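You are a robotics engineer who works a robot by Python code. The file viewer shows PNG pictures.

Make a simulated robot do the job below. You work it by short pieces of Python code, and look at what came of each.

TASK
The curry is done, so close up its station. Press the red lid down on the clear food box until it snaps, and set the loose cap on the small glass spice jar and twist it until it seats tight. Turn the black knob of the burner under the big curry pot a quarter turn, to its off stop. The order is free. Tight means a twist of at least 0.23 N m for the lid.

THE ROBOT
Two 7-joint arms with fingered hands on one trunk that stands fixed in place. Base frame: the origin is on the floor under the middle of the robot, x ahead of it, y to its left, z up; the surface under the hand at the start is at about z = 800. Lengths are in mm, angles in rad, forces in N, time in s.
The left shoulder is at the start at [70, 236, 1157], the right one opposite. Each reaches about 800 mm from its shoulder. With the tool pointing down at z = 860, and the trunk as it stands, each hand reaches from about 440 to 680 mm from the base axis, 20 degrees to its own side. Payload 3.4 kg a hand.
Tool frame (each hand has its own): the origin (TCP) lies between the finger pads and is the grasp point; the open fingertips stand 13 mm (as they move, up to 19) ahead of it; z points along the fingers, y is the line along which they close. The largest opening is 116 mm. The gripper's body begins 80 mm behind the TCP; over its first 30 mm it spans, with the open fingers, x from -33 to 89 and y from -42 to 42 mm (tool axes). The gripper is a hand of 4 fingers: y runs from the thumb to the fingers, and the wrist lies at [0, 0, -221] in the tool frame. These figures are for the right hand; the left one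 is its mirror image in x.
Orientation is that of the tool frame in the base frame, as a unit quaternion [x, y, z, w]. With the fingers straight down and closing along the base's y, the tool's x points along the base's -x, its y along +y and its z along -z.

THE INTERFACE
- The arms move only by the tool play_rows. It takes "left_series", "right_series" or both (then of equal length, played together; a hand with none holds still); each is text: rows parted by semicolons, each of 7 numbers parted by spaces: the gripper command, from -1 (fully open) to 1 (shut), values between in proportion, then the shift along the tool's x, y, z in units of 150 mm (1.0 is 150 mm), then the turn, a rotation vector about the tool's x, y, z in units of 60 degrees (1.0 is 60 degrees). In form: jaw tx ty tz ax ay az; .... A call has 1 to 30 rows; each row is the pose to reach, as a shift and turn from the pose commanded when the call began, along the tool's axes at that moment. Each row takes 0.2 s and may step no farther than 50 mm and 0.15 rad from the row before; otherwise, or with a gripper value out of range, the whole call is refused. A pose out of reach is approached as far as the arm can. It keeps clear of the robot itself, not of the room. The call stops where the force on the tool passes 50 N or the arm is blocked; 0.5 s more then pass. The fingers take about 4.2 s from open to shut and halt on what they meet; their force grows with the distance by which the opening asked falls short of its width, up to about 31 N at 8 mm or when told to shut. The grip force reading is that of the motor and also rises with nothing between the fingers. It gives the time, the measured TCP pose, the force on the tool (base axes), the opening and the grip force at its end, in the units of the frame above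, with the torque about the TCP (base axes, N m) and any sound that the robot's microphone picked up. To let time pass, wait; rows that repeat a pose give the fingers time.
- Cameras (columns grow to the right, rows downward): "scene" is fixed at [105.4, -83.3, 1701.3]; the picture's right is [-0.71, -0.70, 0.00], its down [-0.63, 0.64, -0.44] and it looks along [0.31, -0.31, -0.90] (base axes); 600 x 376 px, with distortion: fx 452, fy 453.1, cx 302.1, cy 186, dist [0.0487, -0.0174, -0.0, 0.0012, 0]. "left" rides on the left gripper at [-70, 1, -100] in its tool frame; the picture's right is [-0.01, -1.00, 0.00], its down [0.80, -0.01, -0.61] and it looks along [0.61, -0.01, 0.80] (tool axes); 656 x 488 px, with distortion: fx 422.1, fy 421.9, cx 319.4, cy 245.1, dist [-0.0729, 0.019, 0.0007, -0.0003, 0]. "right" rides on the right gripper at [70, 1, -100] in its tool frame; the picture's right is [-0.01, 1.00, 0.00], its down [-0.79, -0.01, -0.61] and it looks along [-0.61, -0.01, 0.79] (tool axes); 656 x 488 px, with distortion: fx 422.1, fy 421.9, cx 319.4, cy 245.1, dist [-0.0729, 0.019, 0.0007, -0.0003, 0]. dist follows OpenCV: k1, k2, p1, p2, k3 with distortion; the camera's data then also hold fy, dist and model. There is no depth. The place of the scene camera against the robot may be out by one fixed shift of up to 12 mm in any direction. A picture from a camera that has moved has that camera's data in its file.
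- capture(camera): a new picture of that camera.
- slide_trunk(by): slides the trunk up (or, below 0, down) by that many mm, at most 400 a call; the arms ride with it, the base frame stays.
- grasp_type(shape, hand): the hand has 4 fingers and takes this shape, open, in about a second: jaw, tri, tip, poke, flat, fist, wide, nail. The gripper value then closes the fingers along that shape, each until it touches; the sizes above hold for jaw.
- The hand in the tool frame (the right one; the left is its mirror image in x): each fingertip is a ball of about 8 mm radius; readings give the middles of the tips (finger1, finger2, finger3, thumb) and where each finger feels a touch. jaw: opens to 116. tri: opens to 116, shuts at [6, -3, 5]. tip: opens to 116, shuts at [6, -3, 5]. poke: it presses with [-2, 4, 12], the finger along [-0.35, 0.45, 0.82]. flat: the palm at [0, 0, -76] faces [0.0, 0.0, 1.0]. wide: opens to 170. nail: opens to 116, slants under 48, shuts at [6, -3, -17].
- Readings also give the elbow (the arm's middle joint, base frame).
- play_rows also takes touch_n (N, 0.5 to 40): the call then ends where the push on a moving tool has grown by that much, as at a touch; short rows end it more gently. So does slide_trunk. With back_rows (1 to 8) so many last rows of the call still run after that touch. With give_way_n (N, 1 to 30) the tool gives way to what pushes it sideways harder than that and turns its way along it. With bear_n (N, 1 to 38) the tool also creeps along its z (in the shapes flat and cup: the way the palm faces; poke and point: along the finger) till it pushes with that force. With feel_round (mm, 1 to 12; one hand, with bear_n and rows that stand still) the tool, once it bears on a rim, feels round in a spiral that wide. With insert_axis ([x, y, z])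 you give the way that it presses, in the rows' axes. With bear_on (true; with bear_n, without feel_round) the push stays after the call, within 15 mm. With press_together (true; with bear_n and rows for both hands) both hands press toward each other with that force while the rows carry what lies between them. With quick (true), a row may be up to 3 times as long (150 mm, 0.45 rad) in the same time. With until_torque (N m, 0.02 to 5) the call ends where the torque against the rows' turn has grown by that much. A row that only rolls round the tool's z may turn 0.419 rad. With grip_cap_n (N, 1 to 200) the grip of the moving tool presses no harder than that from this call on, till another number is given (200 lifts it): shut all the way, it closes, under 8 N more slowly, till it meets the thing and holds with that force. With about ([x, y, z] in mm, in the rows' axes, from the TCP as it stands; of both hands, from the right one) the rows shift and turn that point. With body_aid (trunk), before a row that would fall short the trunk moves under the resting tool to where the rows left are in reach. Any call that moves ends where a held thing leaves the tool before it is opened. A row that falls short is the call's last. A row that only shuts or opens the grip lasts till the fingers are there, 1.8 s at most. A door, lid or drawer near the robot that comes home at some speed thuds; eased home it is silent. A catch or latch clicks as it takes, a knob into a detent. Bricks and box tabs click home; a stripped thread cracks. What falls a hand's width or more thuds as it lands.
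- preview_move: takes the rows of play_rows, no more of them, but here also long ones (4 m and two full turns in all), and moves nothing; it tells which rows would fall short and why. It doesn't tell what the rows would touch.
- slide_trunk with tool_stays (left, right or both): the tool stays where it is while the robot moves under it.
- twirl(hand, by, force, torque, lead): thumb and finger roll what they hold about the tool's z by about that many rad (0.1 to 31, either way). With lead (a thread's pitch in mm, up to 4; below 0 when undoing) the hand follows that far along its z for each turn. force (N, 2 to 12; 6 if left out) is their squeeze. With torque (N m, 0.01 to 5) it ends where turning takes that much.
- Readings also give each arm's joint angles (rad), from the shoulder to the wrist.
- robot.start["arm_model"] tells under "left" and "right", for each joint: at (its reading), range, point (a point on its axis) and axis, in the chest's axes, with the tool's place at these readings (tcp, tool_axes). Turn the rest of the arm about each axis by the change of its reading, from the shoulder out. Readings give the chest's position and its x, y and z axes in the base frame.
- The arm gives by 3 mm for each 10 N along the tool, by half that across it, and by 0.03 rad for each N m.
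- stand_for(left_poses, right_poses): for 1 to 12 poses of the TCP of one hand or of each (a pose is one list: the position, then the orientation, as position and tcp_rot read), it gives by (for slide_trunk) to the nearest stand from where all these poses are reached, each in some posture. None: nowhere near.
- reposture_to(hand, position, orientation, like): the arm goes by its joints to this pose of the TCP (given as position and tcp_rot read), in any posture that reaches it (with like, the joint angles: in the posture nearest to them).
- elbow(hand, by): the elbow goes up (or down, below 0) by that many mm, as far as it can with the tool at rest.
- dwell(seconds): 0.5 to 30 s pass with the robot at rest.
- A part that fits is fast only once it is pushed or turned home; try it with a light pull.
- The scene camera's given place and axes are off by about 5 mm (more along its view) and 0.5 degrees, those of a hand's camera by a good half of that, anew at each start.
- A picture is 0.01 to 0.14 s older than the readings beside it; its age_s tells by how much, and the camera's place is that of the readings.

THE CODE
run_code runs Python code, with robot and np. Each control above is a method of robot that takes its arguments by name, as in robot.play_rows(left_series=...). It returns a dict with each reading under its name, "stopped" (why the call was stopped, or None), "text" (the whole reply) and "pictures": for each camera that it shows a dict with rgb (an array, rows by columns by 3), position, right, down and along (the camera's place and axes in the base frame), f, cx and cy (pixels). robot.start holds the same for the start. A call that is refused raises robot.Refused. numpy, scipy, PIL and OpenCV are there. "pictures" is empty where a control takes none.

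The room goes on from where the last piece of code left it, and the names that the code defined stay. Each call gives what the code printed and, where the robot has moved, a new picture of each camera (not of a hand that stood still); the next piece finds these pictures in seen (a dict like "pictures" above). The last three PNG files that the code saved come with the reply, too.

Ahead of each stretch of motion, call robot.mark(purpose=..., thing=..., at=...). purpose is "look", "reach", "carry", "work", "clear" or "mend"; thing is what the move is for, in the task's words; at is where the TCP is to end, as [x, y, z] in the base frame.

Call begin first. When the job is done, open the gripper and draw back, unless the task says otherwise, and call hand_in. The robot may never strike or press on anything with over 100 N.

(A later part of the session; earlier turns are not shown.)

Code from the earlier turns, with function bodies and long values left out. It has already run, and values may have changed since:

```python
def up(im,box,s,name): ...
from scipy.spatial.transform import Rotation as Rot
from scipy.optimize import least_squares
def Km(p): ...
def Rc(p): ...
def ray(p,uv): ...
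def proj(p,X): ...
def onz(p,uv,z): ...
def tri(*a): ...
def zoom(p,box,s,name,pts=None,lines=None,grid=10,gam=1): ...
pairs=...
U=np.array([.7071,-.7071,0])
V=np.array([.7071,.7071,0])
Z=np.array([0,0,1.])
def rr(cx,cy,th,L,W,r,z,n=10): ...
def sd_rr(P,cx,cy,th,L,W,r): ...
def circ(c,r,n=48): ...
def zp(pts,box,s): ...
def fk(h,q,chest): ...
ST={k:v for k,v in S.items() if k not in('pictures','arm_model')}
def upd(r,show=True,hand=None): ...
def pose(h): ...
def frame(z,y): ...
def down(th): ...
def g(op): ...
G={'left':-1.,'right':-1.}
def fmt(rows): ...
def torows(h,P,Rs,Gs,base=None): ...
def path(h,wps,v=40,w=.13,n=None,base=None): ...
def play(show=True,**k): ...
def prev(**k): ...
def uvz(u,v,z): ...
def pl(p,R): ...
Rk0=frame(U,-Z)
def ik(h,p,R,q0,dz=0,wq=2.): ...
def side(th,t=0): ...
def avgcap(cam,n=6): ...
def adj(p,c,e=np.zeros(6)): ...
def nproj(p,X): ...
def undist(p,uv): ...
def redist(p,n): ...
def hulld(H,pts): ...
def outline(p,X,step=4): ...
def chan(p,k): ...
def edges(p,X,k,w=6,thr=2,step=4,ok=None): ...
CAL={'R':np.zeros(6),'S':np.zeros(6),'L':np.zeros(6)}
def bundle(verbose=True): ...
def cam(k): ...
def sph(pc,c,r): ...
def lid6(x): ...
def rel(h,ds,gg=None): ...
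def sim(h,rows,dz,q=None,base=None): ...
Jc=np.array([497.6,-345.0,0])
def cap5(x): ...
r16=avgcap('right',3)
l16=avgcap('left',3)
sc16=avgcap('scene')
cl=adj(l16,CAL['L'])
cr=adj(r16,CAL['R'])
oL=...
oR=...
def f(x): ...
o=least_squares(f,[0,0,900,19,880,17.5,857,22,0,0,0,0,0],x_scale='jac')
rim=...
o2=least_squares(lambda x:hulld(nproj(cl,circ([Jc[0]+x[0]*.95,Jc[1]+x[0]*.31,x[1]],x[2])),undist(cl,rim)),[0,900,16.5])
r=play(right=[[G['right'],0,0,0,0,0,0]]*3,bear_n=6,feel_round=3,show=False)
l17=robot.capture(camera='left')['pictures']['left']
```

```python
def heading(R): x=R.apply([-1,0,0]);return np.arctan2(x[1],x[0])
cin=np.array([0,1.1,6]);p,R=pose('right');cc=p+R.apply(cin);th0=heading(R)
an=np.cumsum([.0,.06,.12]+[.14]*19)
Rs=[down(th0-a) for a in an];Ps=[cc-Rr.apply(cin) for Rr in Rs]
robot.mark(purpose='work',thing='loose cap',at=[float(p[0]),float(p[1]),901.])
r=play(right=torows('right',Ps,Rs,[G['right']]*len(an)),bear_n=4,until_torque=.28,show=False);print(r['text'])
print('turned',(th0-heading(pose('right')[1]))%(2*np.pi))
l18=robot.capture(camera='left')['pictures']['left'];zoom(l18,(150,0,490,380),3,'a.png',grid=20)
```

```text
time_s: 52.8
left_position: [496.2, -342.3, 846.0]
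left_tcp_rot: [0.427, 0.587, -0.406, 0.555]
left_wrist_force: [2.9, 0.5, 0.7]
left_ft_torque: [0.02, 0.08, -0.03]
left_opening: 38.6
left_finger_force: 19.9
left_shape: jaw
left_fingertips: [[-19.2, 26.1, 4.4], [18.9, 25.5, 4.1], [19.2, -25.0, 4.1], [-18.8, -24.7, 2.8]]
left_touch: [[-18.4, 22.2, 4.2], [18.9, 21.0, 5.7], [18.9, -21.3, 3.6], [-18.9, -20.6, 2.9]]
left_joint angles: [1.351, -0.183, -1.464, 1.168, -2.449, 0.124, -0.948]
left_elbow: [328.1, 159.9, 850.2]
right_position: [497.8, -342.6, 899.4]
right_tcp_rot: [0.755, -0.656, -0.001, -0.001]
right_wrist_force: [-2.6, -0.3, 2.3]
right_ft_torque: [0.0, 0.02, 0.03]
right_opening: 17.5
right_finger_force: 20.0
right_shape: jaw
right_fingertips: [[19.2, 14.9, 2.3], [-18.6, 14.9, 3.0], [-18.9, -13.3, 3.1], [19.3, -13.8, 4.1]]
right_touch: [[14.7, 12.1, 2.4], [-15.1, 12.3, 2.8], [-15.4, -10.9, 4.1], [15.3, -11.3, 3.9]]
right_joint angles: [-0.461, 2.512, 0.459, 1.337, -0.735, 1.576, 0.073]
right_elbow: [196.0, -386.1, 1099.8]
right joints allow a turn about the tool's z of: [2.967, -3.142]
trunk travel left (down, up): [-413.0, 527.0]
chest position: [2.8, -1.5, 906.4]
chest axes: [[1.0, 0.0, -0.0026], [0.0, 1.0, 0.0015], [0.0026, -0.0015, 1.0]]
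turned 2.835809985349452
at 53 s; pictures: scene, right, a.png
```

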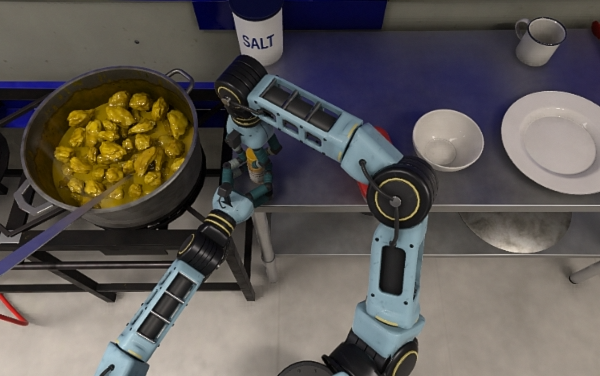

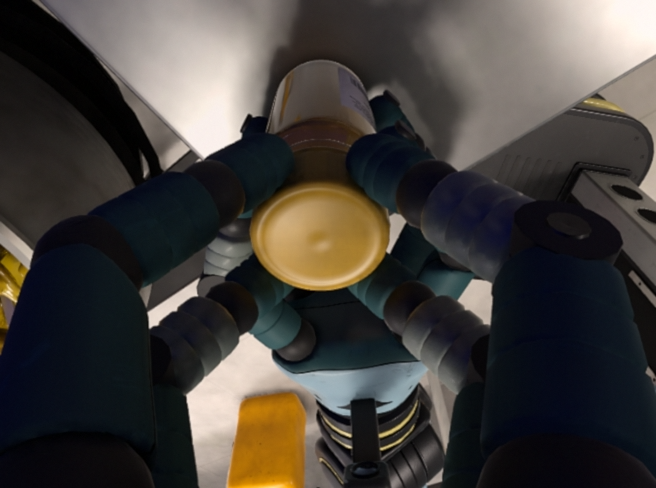

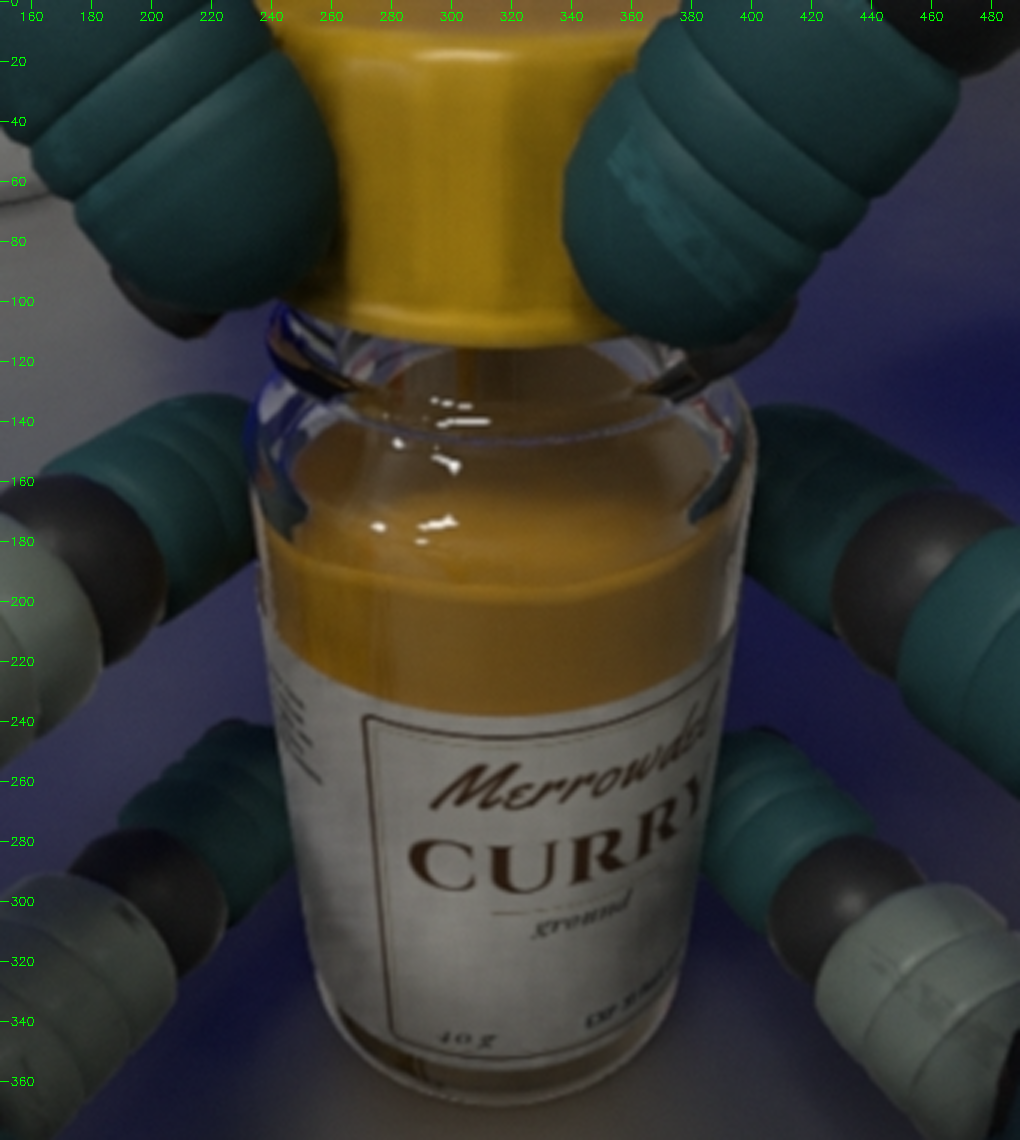

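```python
def screw(an,shift=np.zeros(3),**k):
    p,R=pose('right');cc=p+R.apply(cin)+shift;th0=heading(R)
    Rs=[down(th0-a) for a in an];Ps=[cc-Rr.apply(cin) for Rr in Rs]
    r=play(right=torows('right',Ps,Rs,[G['right']]*len(an)),show=False,**k);print(r['text'])
    print('turned',(th0-heading(pose('right')[1])+1)%(2*np.pi)-1)
    l=robot.capture(camera='left')['pictures']['left'];zoom(l,(150,0,490,380),3,'a.png',grid=20);return r,l
robot.mark(purpose='work',thing='loose cap',at=[497.,-343.,898.])
r,l19=screw(np.cumsum([.06]+[.1]*27),np.array([-.7,0,0]),bear_n=4,until_torque=.33)
```

```text
time_s: 57.6
left_position: [496.0, -342.3, 845.2]
left_tcp_rot: [0.432, 0.583, -0.412, 0.551]
left_wrist_force: [1.8, -0.1, -1.0]
left_ft_torque: [0.01, 0.03, -0.27]
left_opening: 38.3
left_finger_force: 20.0
left_shape: jaw
left_fingertips: [[-19.2, 26.1, 4.4], [18.9, 25.5, 4.1], [19.2, -25.0, 4.1], [-19.0, -25.3, 4.1]]
left_touch: [[-19.5, 22.0, 3.4], [19.7, 20.8, 4.9], [18.7, -19.8, 3.7], [-19.0, -20.1, 2.8]]
left_joint angles: [1.384, -0.178, -1.503, 1.161, -2.412, 0.089, -0.935]
left_elbow: [329.4, 161.2, 856.0]
right_position: [496.6, -343.8, 898.9]
right_tcp_rot: [0.078, 0.997, -0.001, -0.001]
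right_wrist_force: [-1.7, 0.9, 1.0]
right_ft_torque: [0.0, -0.01, 0.2]
right_opening: 18.2
right_finger_force: 20.2
right_shape: jaw
right_fingertips: [[19.2, 14.9, 2.3], [-19.5, 16.4, 3.2], [-19.6, -14.5, 2.8], [19.3, -13.8, 4.1]]
right_touch: [[14.2, 11.5, 3.4], [-15.7, 12.9, 2.9], [-15.4, -11.3, 2.5], [14.6, -10.0, 3.6]]
right_joint angles: [-0.422, 2.574, 0.353, 1.346, -0.649, 1.532, 1.892]
right_elbow: [189.0, -376.6, 1107.7]
right joints allow a turn about the tool's z of: [1.047, -5.061]
trunk travel left (down, up): [-413.0, 527.0]
chest position: [3.0, -1.6, 906.3]
chest axes: [[1.0, 0.0, -0.0028], [0.0, 1.0, 0.0016], [0.0028, -0.0016, 1.0]]
stopped in row 20 (right hand): the torque grew by the amount asked; the commanded pose is now the measured one
turned 1.8670463442909835
at 58 s; pictures: scene, right, a.png
```

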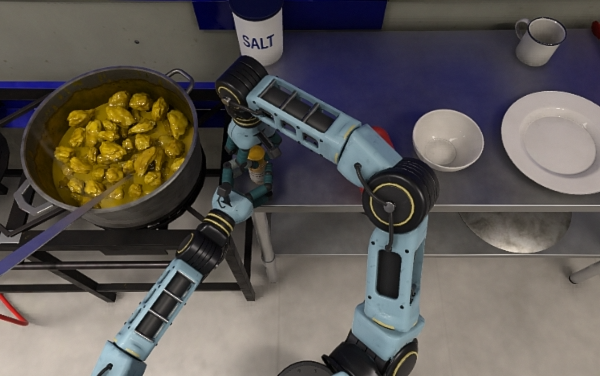

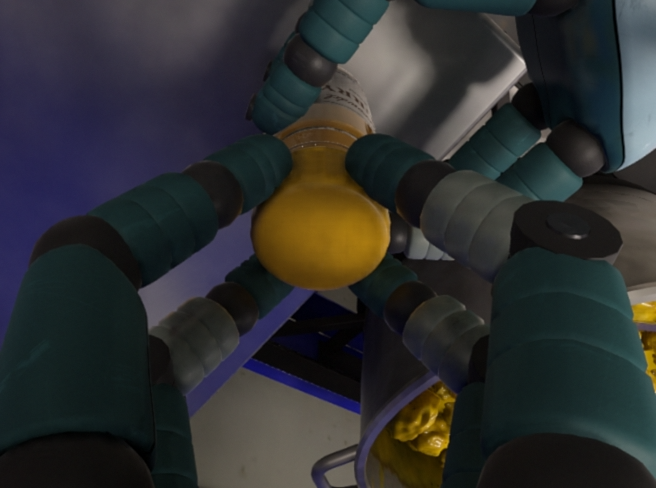

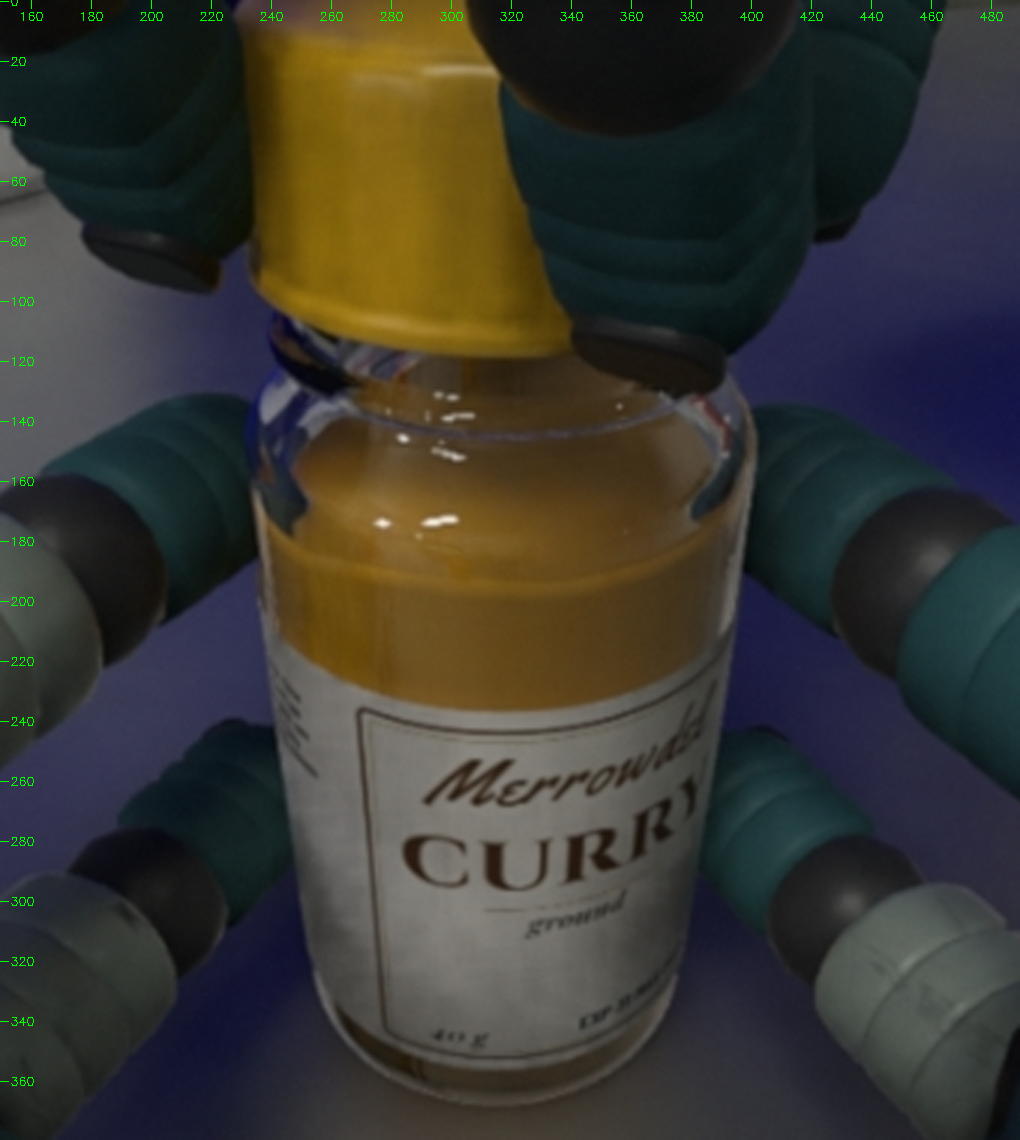

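```python
r,l20=screw([.02,.04,.055,.07,.07,.07],np.array([-.3,0,0]),bear_n=3,until_torque=.25)
```

```text
time_s: 60.2
left_position: [495.6, -341.5, 843.9]
left_tcp_rot: [0.433, 0.583, -0.412, 0.55]
left_wrist_force: [3.0, -0.2, 0.4]
left_mean force: [2.5, 0.04, 0.19]
left_ft_torque: [0.02, 0.0, -0.38]
left_opening: 38.3
left_finger_force: 19.7
left_shape: jaw
left_fingertips: [[-19.2, 26.1, 4.4], [18.9, 25.5, 4.1], [19.2, -25.0, 4.1], [-19.0, -25.3, 4.1]]
left_touch: [[-18.9, 22.3, 4.4], [18.9, 20.9, 3.5], [19.2, -20.4, 2.2], [-19.5, -20.3, 3.7]]
left_joint angles: [1.389, -0.176, -1.51, 1.161, -2.405, 0.082, -0.935]
left_elbow: [328.1, 161.2, 861.0]
right_position: [495.5, -343.7, 898.2]
right_tcp_rot: [0.108, 0.994, -0.001, -0.001]
right_wrist_force: [-1.9, 0.5, 4.3]
right_mean force: [-2.02, -0.23, 3.19]
right_ft_torque: [-0.03, -0.01, 0.42]
right_opening: 18.2
right_finger_force: 20.0
right_shape: jaw
right_fingertips: [[19.2, 14.9, 2.3], [-19.5, 16.4, 3.2], [-19.6, -14.5, 2.8], [17.4, -13.8, 4.0]]
right_touch: [[14.7, 11.7, 3.0], [-15.2, 13.3, 3.0], [-14.5, -10.8, 3.4], [14.7, -10.6, 4.0]]
right_joint angles: [-0.419, 2.578, 0.346, 1.349, -0.644, 1.529, 1.951]
right_elbow: [191.3, -372.0, 1115.0]
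right joints allow a turn about the tool's z of: [1.047, -5.236]
trunk travel left (down, up): [-413.0, 527.0]
chest position: [2.8, -1.4, 906.4]
chest axes: [[1.0, 0.0, -0.0026], [0.0, 1.0, 0.0014], [0.0026, -0.0014, 1.0]]
turned 0.060303356847986045
at 60 s; pictures: scene, right, a.png
```

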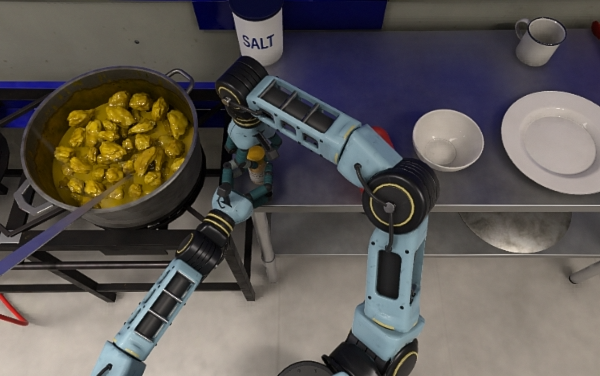

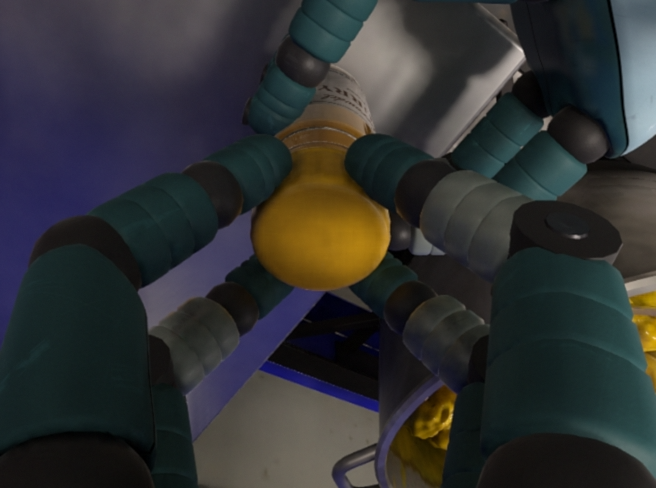

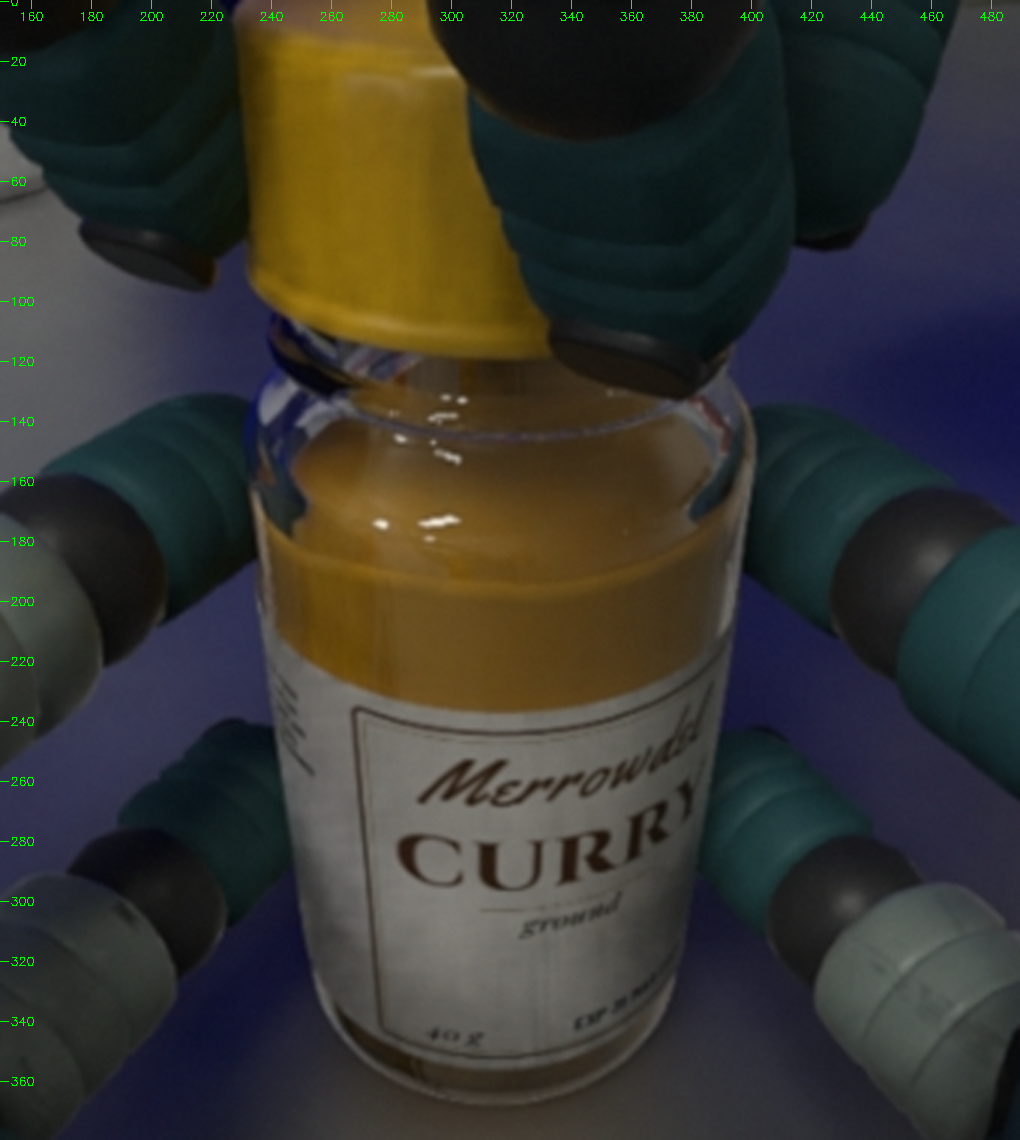

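```python
robot.mark(purpose='clear',thing='loose cap',at=[420.,-440.,975.])
r=play(right=[[g(42),0,0,0,0,0,0]],show=False);print(r['stopped'],r['right_opening'],r['left_wrist_force'],r['left_ft_torque'])
p,R=pose('right');th=heading(R)
wr=[(p+[0,0,38],down(th),g(44)),(np.array([420,-440,975.]),down(th),g(44))]
rowsR=path('right',wr,v=22);n=len(rowsR)
rowsL=[[G['left'] if k<3 else g(66),0,0,0,0,0,0] for k in range(n)]
t=robot.preview_move(right_series=fmt(rowsR),left_series=fmt(rowsL))['text'];print(n,t)
if t.startswith('every row') and r['right_opening']>36:
    r=play(right=rowsR,left=rowsL)
```

```text
None 42.2 [1.1, 0.6, 0.3] [0.05, 0.0, 0.02]
10 every row is in reach
left fingertips at the last pose, as now bent (base frame): [[522.0, -339.0, 864.0], [521.0, -337.0, 826.0], [471.0, -352.0, 826.0], [472.0, -354.0, 864.0]]
right fingertips at the last pose, as now bent (base frame): [[406.0, -405.0, 968.0], [443.0, -414.0, 968.0], [430.0, -472.0, 968.0], [393.0, -464.0, 968.0]]
time_s: 64.5
left_position: [496.0, -342.0, 845.4]
left_tcp_rot: [0.429, 0.585, -0.409, 0.554]
left_wrist_force: [-0.7, -0.2, -0.4]
left_ft_torque: [0.0, -0.01, -0.02]
left_opening: 64.4
left_finger_force: 0.0
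left_shape: jaw
left_fingertips: [[-19.2, 41.0, 3.6], [19.8, 39.9, 4.2], [18.5, -41.2, 5.3], [-18.7, -40.8, 4.7]]
left_joint angles: [1.365, -0.178, -1.482, 1.166, -2.431, 0.105, -0.944]
left_elbow: [329.2, 159.7, 855.7]
right_position: [419.6, -438.3, 974.8]
right_tcp_rot: [0.112, 0.994, 0.0, 0.002]
right_wrist_force: [0.2, 0.6, 0.1]
right_ft_torque: [0.0, 0.02, 0.0]
right_opening: 43.6
right_finger_force: 0.0
right_shape: jaw
right_fingertips: [[19.6, 30.1, 5.4], [-18.7, 29.7, 5.2], [-19.5, -30.3, 4.6], [19.1, -29.7, 4.2]]
right_joint angles: [-0.197, 2.265, 0.469, 1.314, -0.935, 1.89, 1.887]
right_elbow: [131.3, -437.2, 1082.9]
left joints allow a turn about the tool's z of: [2.618, -1.92]
right joints allow a turn about the tool's z of: [1.222, -4.887]
trunk travel left (down, up): [-413.0, 527.0]
chest position: [2.3, -2.6, 906.8]
at 64 s; pictures: scene, right, left
```

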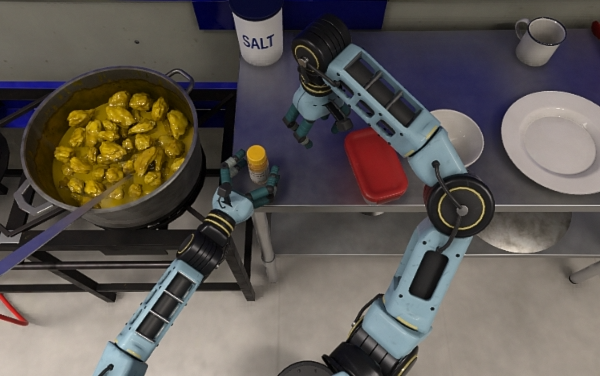

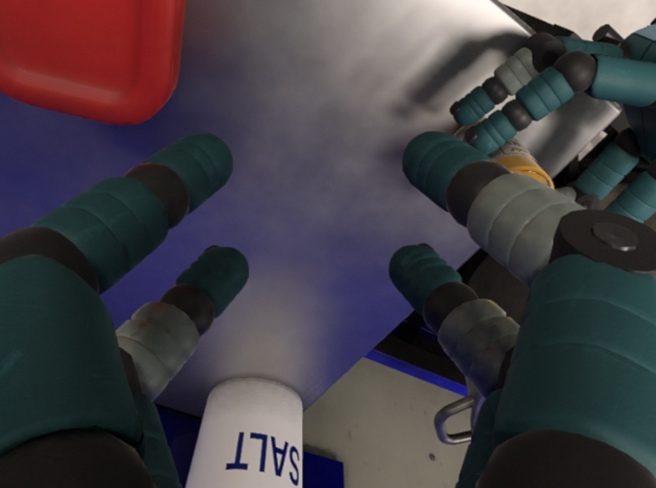

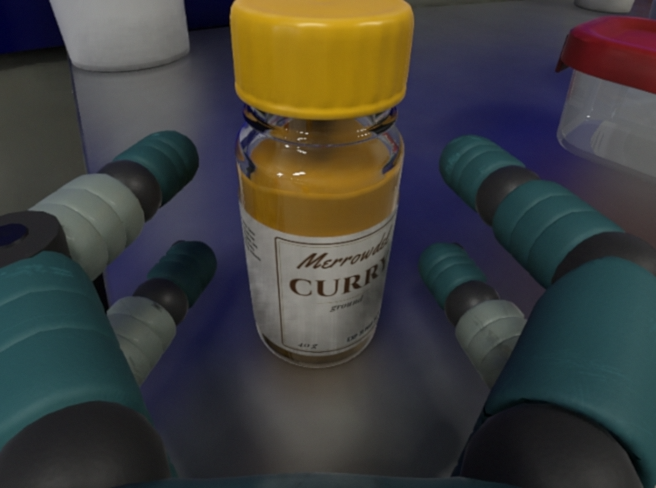

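```python
for k in ('knob_outR','knob_outL','stem'):
    X,e=tri((cam('sc0'),pairs[k][0]),(cam('r0'),pairs[k][1]));print(k,X@U,X@V,X[2],e)
p,R=pose('left');zl=R.apply(Z)
def roll(R,a): return R*Rot.from_rotvec([0,0,a])
K0=uvz(412,319,582)
def tok(Rk,sg):
    return [(p-60*zl+[0,0,4],side(-72,3),g(66)),(np.array([440,-160,830.]),roll(side(-66,6),sg*.3),g(60)),(uvz(325,290,690),roll(side(-52,6),sg*1.05),g(48)),(K0-75*U+[0,0,5],Rk,g(40))]
for nm,Rk,sg in (('camleft',Rk0,-1),('camright',frame(U,Z),1)):
    w=tok(Rk,sg);rows=path('left',w);print(nm);prev(left=rows)
    w2=w+[(K0,Rk,g(30)),(K0,roll(Rk,.8),g(30)),(K0,roll(Rk,1.7),g(30))]
    prev(left=torows('left',[x[0] for x in w2],[x[1] for x in w2],[x[2] for x in w2]))
    sim('left',rows,-250)
```

```text
knob_outR 401.3989826733084 300.6591488673746 574.5967224561409 [1.3372642043602017, 1.337264204360292]
knob_outL 399.9685829590777 337.1902422343246 577.8112265432319 [1.8882680986080629, 1.8882680986080778]
stem 431.3480314562782 318.1168880608706 577.2275295267057 [0.7386054551382935, 0.7386054551384703]
camleft
{'left': 17} every row is in reach
left fingertips at the last pose, as now bent (base frame): [[480.0, -2.0, 546.0], [453.0, -28.0, 547.0], [454.0, -29.0, 628.0], [480.0, -2.0, 628.0]]
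{'left': 7} every row is in reach
left fingertips at the last pose, as now bent (base frame): [[547.0, -41.0, 606.0], [549.0, -38.0, 568.0], [493.0, -96.0, 558.0], [489.0, -98.0, 596.0]]
2 [ 1.192  0.122 -1.323  1.637 -2.571  0.331 -0.897] 0.0 [327.863 241.3   811.458]
5 [ 0.904  0.455 -1.147  2.096 -2.643  0.53  -0.687] 0.0 [279.306 332.195 756.763]
8 [ 0.479  0.661 -0.946  2.247 -2.74   0.423 -0.478] 0.0 [190.833 384.99  709.885]
11 [ 0.096  0.664 -0.768  2.202 -2.785  0.282 -0.328] 0.0 [112.227 388.264 681.768]
14 [-0.004  0.556 -0.766  1.922 -2.683 -0.032 -0.214] 0.0 [ 89.627 362.98  663.616]
16 [ 0.02   0.509 -0.801  1.78  -2.631 -0.149 -0.144] 0.0 [ 94.854 350.684 658.019]
camright
{'left': 17} left hand would fall short: row 17 (row 17: joint 5, 7 at its end (1 is at the shoulder); short by 10.0 mm and 0.052 rad; another posture of the arm reaches the last pose; with body_aid the robot looks for a place from which the rows are in reach)
left fingertips at the last pose, as now bent (base frame): [[453.0, -28.0, 628.0], [480.0, -2.0, 627.0], [481.0, -2.0, 546.0], [453.0, -28.0, 546.0]]
{'left': 7} left hand would fall short: row 4, 5, 6, 7 (row 4: joint 5, 7 at its end (1 is at the shoulder); short by 9.0 mm and 0.052 rad; another posture of the arm reaches the last pose; with body_aid the robot looks for a place from which the rows are in reach)
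left fingertips at the last pose, as now bent (base frame): [[493.0, -95.0, 558.0], [490.0, -98.0, 596.0], [547.0, -42.0, 606.0], [550.0, -38.0, 569.0]]
2 [ 1.233  0.12  -1.358  1.622 -2.59   0.31  -0.946] 0.0 [331.199 240.597 821.019]
5 [ 1.127  0.503 -1.34   2.084 -2.8    0.464 -1.016] 0.0 [301.309 342.857 803.828]
8 [ 0.653  0.72  -1.083  2.258 -2.832  0.453 -1.652] 0.1 [215.569 396.888 738.091]
11 [ 0.107  0.674 -0.783  2.201 -2.832  0.277 -2.397] 0.0 [114.351 390.368 683.627]
14 [-0.025  0.539 -0.745  1.932 -2.832 -0.005 -2.943] 0.0 [ 84.93  359.108 661.289]
16 [ 0.089  0.564 -0.833  1.763 -2.832 -0.161 -2.972] 21.1 [110.599 363.734 666.641]
at 64 s; pictures: scene
```

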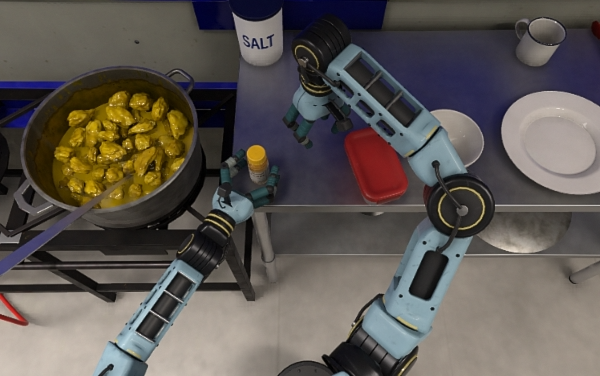

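```python
K0=uvz(412,319,577)
w=[(p-60*zl+[0,0,5],side(-72,3),g(66)),(np.array([440,-160,838.]),roll(side(-66,6),-.3),g(60)),(uvz(330,290,690),roll(side(-52,6),-1.05),g(48)),(K0-60*U,Rk0,g(38))]
rows=path('left',w,v=30)
t=robot.preview_move(left_series=fmt(rows))['text'];print(len(rows),t)
if t.startswith('every row'):
    robot.mark(purpose='reach',thing='black knob',at=list(map(float,w[-1][0])))
    r=play(left=rows);print(w[-1][0],Rk0.as_quat())
```

```text
19 every row is in reach
left fingertips at the last pose, as now bent (base frame): [[491.0, -12.0, 536.0], [464.0, -39.0, 537.0], [464.0, -40.0, 618.0], [491.0, -12.0, 618.0]]
time_s: 68.8
left_position: [473.4, -20.4, 576.1]
left_tcp_rot: [-0.269, 0.655, -0.652, 0.272]
left_wrist_force: [0.3, -0.7, 0.3]
left_ft_torque: [0.02, -0.01, -0.03]
left_opening: 38.2
left_finger_force: 0.0
left_shape: jaw
left_fingertips: [[-18.5, 26.8, 5.0], [19.0, 27.3, 5.1], [18.7, -26.9, 5.0], [-19.2, -28.3, 5.2]]
left_joint angles: [0.138, 0.525, -0.932, 1.705, -2.274, -0.22, -0.435]
left_elbow: [121.3, 353.7, 663.3]
left joints allow a turn about the tool's z of: [2.967, -3.665]
trunk travel left (down, up): [-413.0, 527.0]
chest position: [2.1, -0.1, 906.2]
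[474.464 -23.334 577.   ] [-0.271  0.653 -0.653  0.271]
at 69 s; pictures: scene, left
```

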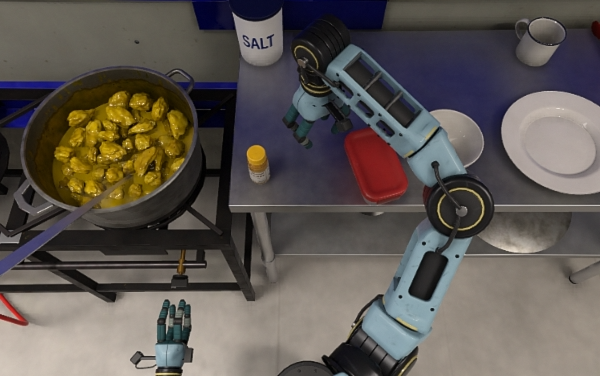

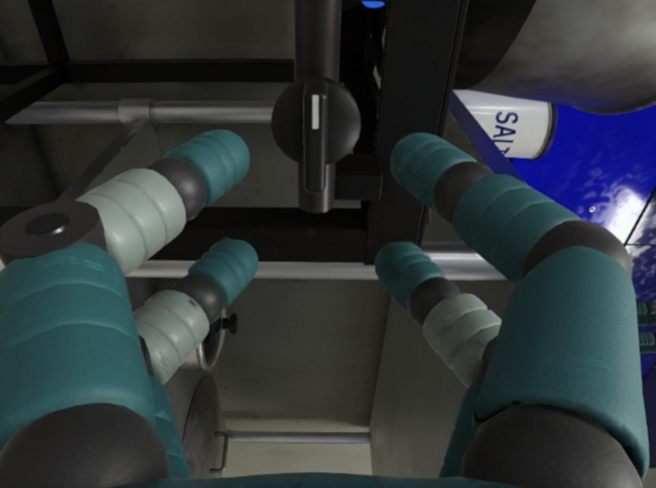

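```python
l21=avgcap('left',5);sc21=avgcap('scene');c21=adj(l21,CAL['L']);cs=adj(sc21,CAL['S'])
zoom(l21,(255,0,405,220),5,'a.png',gam=.45)
zoom(sc21,(160,240,215,295),16,'b.png',gam=.55)
zoom(sc21,(0,150,270,376),5,'c.png',gam=.6,grid=20)
```

```text
3.2042954669156205
0.6650551552379467
at 69 s; pictures: a.png, b.png, c.png
```

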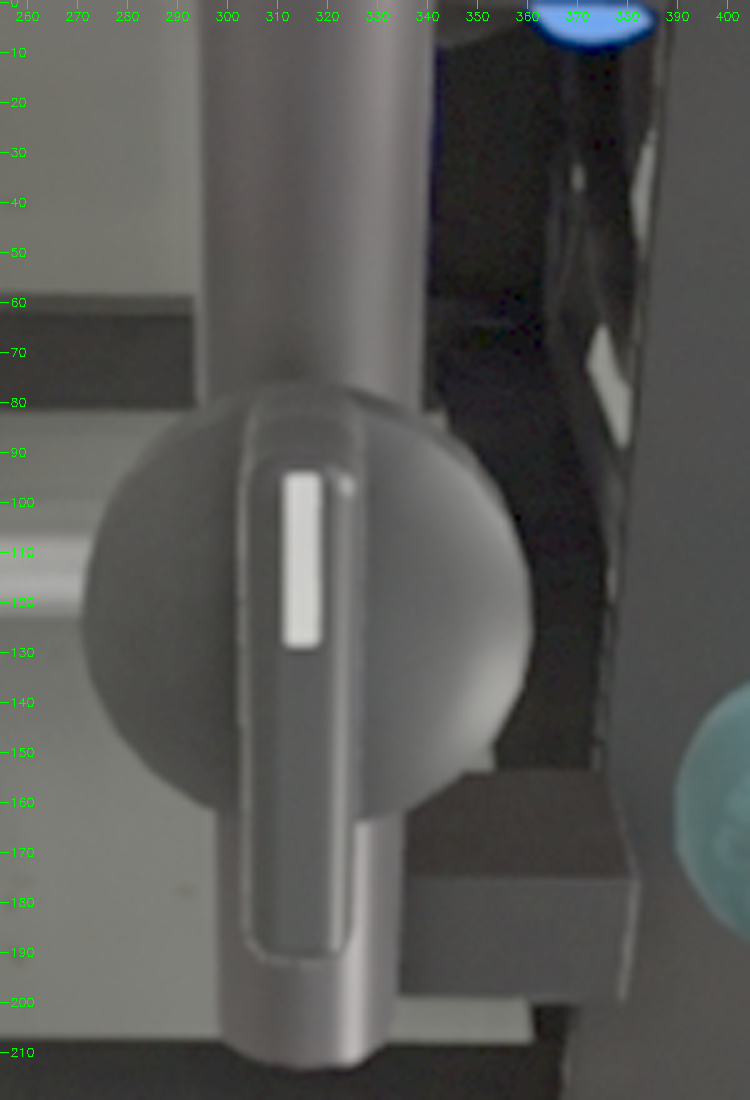

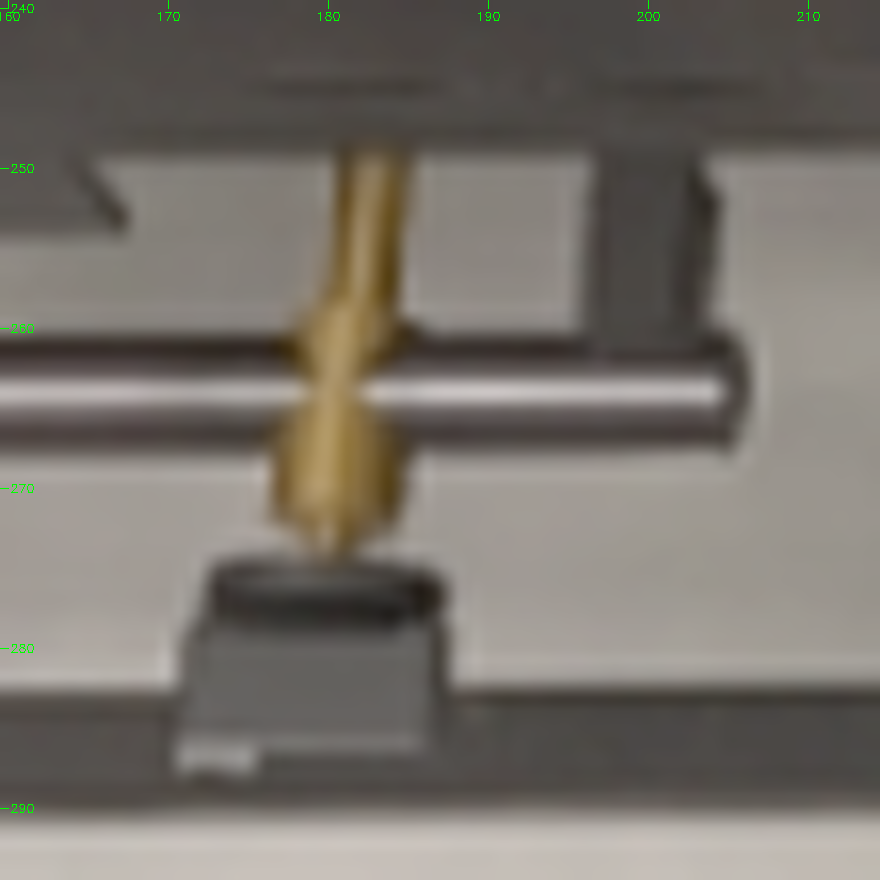

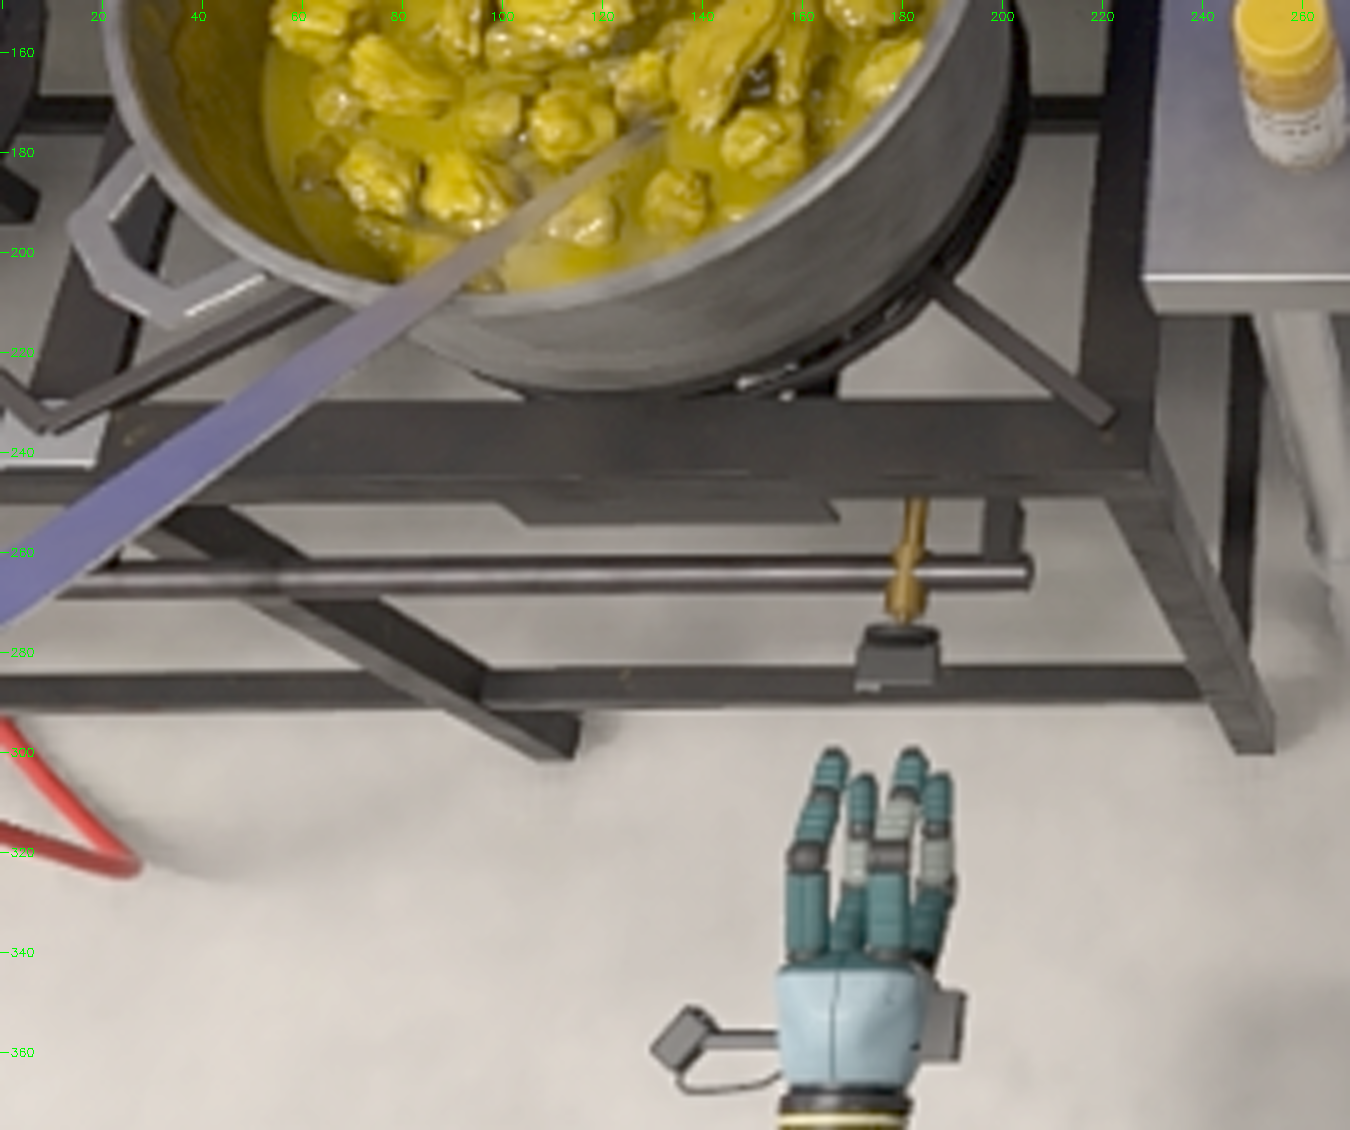

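```python
def knob(x):
    u0,v0,z0,W,T,Lb,Rd,Td=x[:8];a=np.linspace(0,2*np.pi,40)
    bl=np.array([uvz(u0+du,v0+sv*W/2,z0+sz*T/2) for du in(0,Lb) for sv,sz in((1,1),(1,-1),(-1,-1),(-1,1),(1,1))])
    di=np.array([uvz(u0+Lb+du,v0+Rd*np.cos(t),z0+Rd*np.sin(t)) for du in(0,Td) for t in a])
    return bl,di
cr0=cam('r0')
dL=zp([(82,620),(100,520),(150,440),(200,405),(300,382),(420,410),(490,480),(532,600),(510,710),(450,780),(380,818),(210,808),(140,755),(100,695)],(255,0),5)
fL=zp([(238,560),(238,700),(241,900),(297,964),(354,900),(361,700),(364,540),(300,460)],(255,0),5)
aR=zp([(720,228),(780,180),(880,195),(940,282),(930,392),(870,440),(780,430),(690,318)],(480,80),11)
aS=zp([(178,700),(190,640),(330,556),(450,660),(447,700),(330,762)],(160,240),16)
def f(x):
    bl,di=knob(x);al=np.r_[bl,di]
    return np.r_[hulld(nproj(c21,di),undist(c21,dL)),hulld(nproj(c21,bl[:4]),undist(c21,fL)),hulld(nproj(cr0,al+x[8:11]),undist(cr0,aR))/.4,hulld(nproj(cs,al+x[11:14]),undist(cs,aS))/.4,x[8:]/2]
o=least_squares(f,np.r_[400,319,575,40,9,22,19,7,np.zeros(6)]);print(o.x,o.fun);KN=o.x
p,R=pose('left');print(p@U,p@V,p[2])
bl,di=knob(KN);zoom(c21,(255,0,405,220),5,'a.png',gam=.45,lines=[bl,di])
for t in (p+R.apply(ST['left_fingertips'])):print(proj(cs,t),proj(c21,t))
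zoom(c21,(100,100,560,330),3,'b.png',gam=.6,lines=[sph(c21,t,6.5) for t in p+R.apply(ST['left_fingertips'])],grid=50)
zoom(cs,(150,265,205,320),16,'c.png',gam=.55,lines=[bl]+[sph(cs,t,6.5) for t in p+R.apply(ST['left_fingertips'])])
```

```text
[400.687 324.79  576.889  39.319   8.783  25.244  18.626  -4.487  -2.424  -3.101  -3.623  -4.549  -3.64   -1.705] [-0.586 -0.573  0.187  0.1   -0.232  0.552 -0.078  0.598  0.809  0.329  0.37  -0.026 -0.732 -0.751  0.456  0.918  0.986  1.087 -0.735 -0.06  -0.034  1.474
 -1.049 -0.739 -0.595  0.146 -1.596 -0.956 -0.238 -0.184 -0.211 -0.833  0.563  0.065  0.315  0.727 -1.212 -1.55  -1.812 -2.275 -1.82  -0.852]
349.16598 320.31629999999996 576.1
[170.745 307.429] [209.899 169.008]
[185.926 307.376] [225.249 274.925]
[180.783 302.856] [395.277 275.743]
[164.659 302.702] [417.528 168.303]
at 69 s; pictures: a.png, b.png, c.png
```

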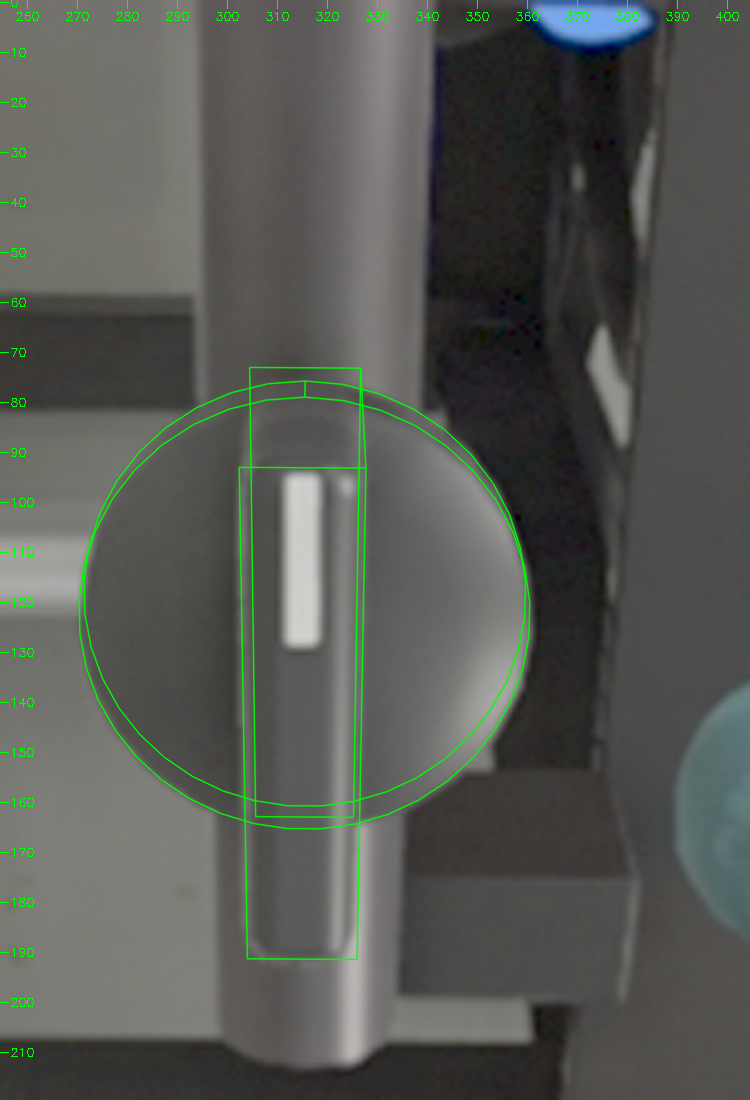

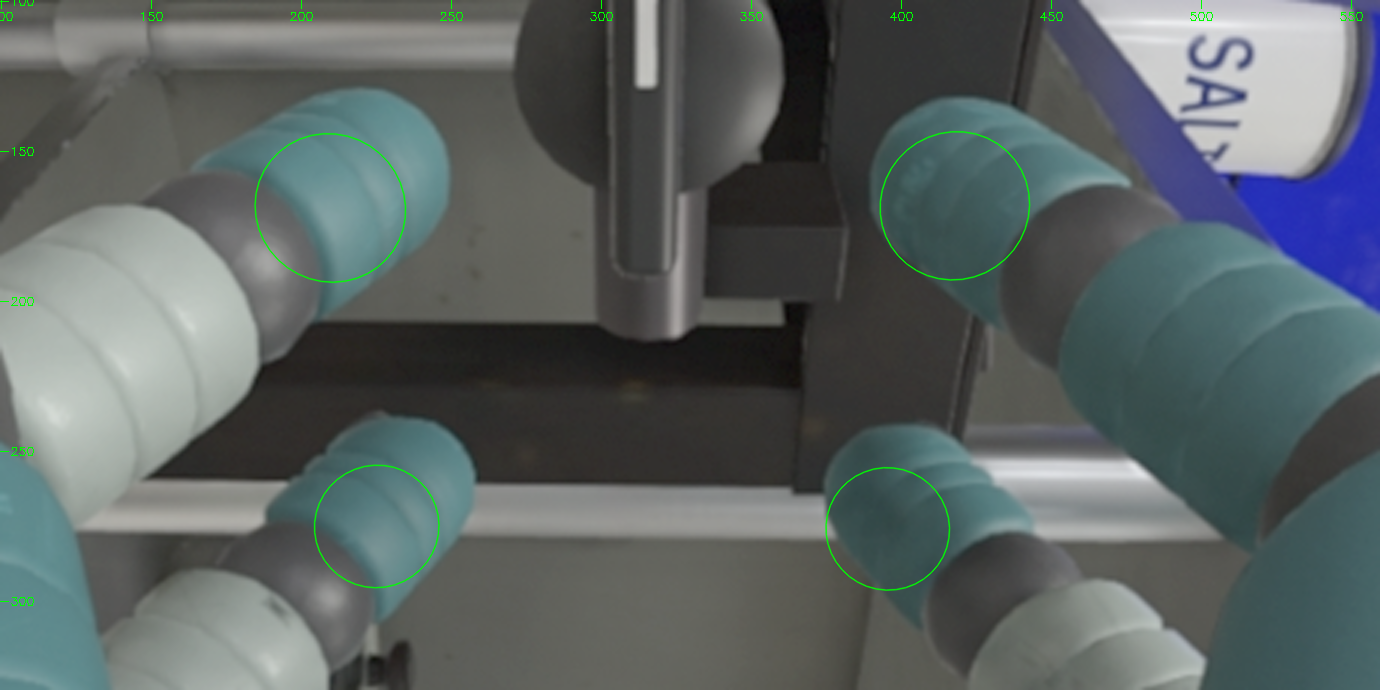

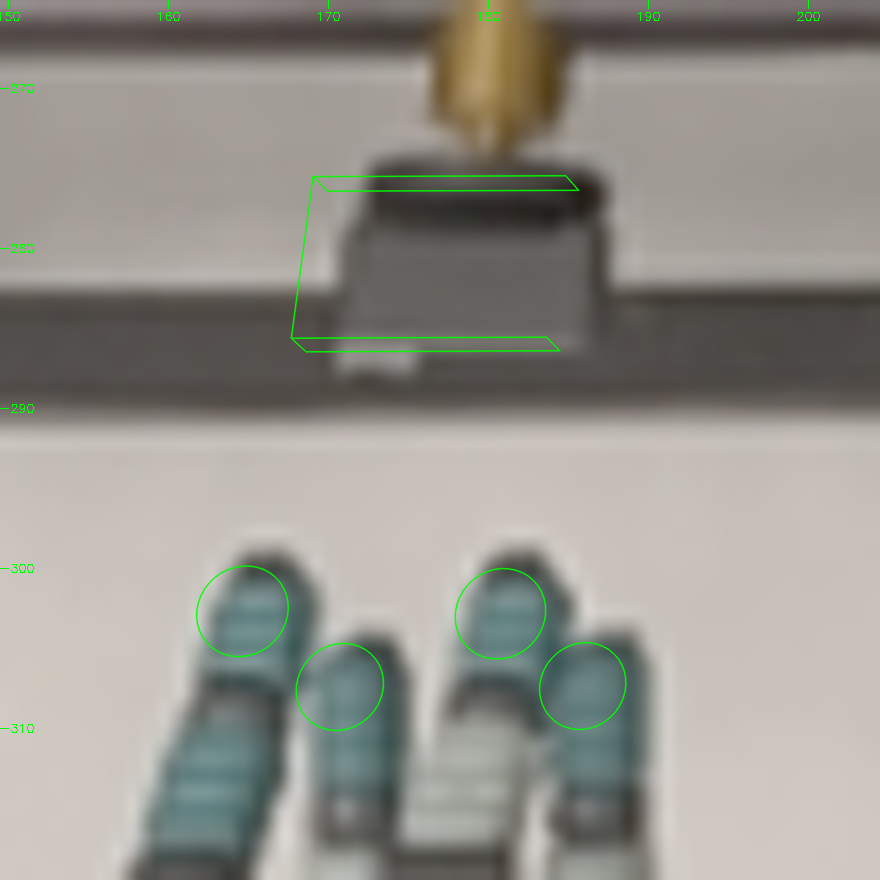

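```python
K0=uvz(404,322,575.5)
rows=path('left',[(K0-22*U,Rk0,g(32)),(K0,Rk0,g(24))],v=15)
robot.mark(purpose='reach',thing='black knob',at=list(map(float,K0)))
r=play(left=rows);p,R=pose('left');print(p@U,p@V,p[2])
l22=avgcap('left',5);sc22=avgcap('scene')
zoom(l22,(200,90,440,330),4,'a.png',gam=.5,grid=20)
zoom(sc22,(155,260,205,310),16,'b.png',gam=.55)
```

```text
time_s: 70.5
left_position: [513.8, -59.8, 576.6]
left_tcp_rot: [0.273, -0.653, 0.654, -0.268]
left_wrist_force: [0.0, -0.3, 1.0]
left_ft_torque: [-0.02, 0.02, -0.01]
left_opening: 25.6
left_finger_force: 0.0
left_shape: jaw
left_fingertips: [[-20.0, 19.7, 5.3], [19.6, 19.2, 4.4], [18.8, -19.6, 3.8], [-19.0, -20.3, 4.1]]
left_joint angles: [0.276, 0.375, -0.974, 1.525, -2.264, -0.199, -0.419]
left_elbow: [156.5, 311.6, 656.4]
left joints allow a turn about the tool's z of: [2.967, -3.665]
trunk travel left (down, up): [-413.0, 527.0]
chest position: [2.3, -0.3, 906.2]
405.59255999999993 321.0233999999999 576.6
1.6727931814996713
0.665238483728493
at 70 s; pictures: scene, left, a.png, b.png
```

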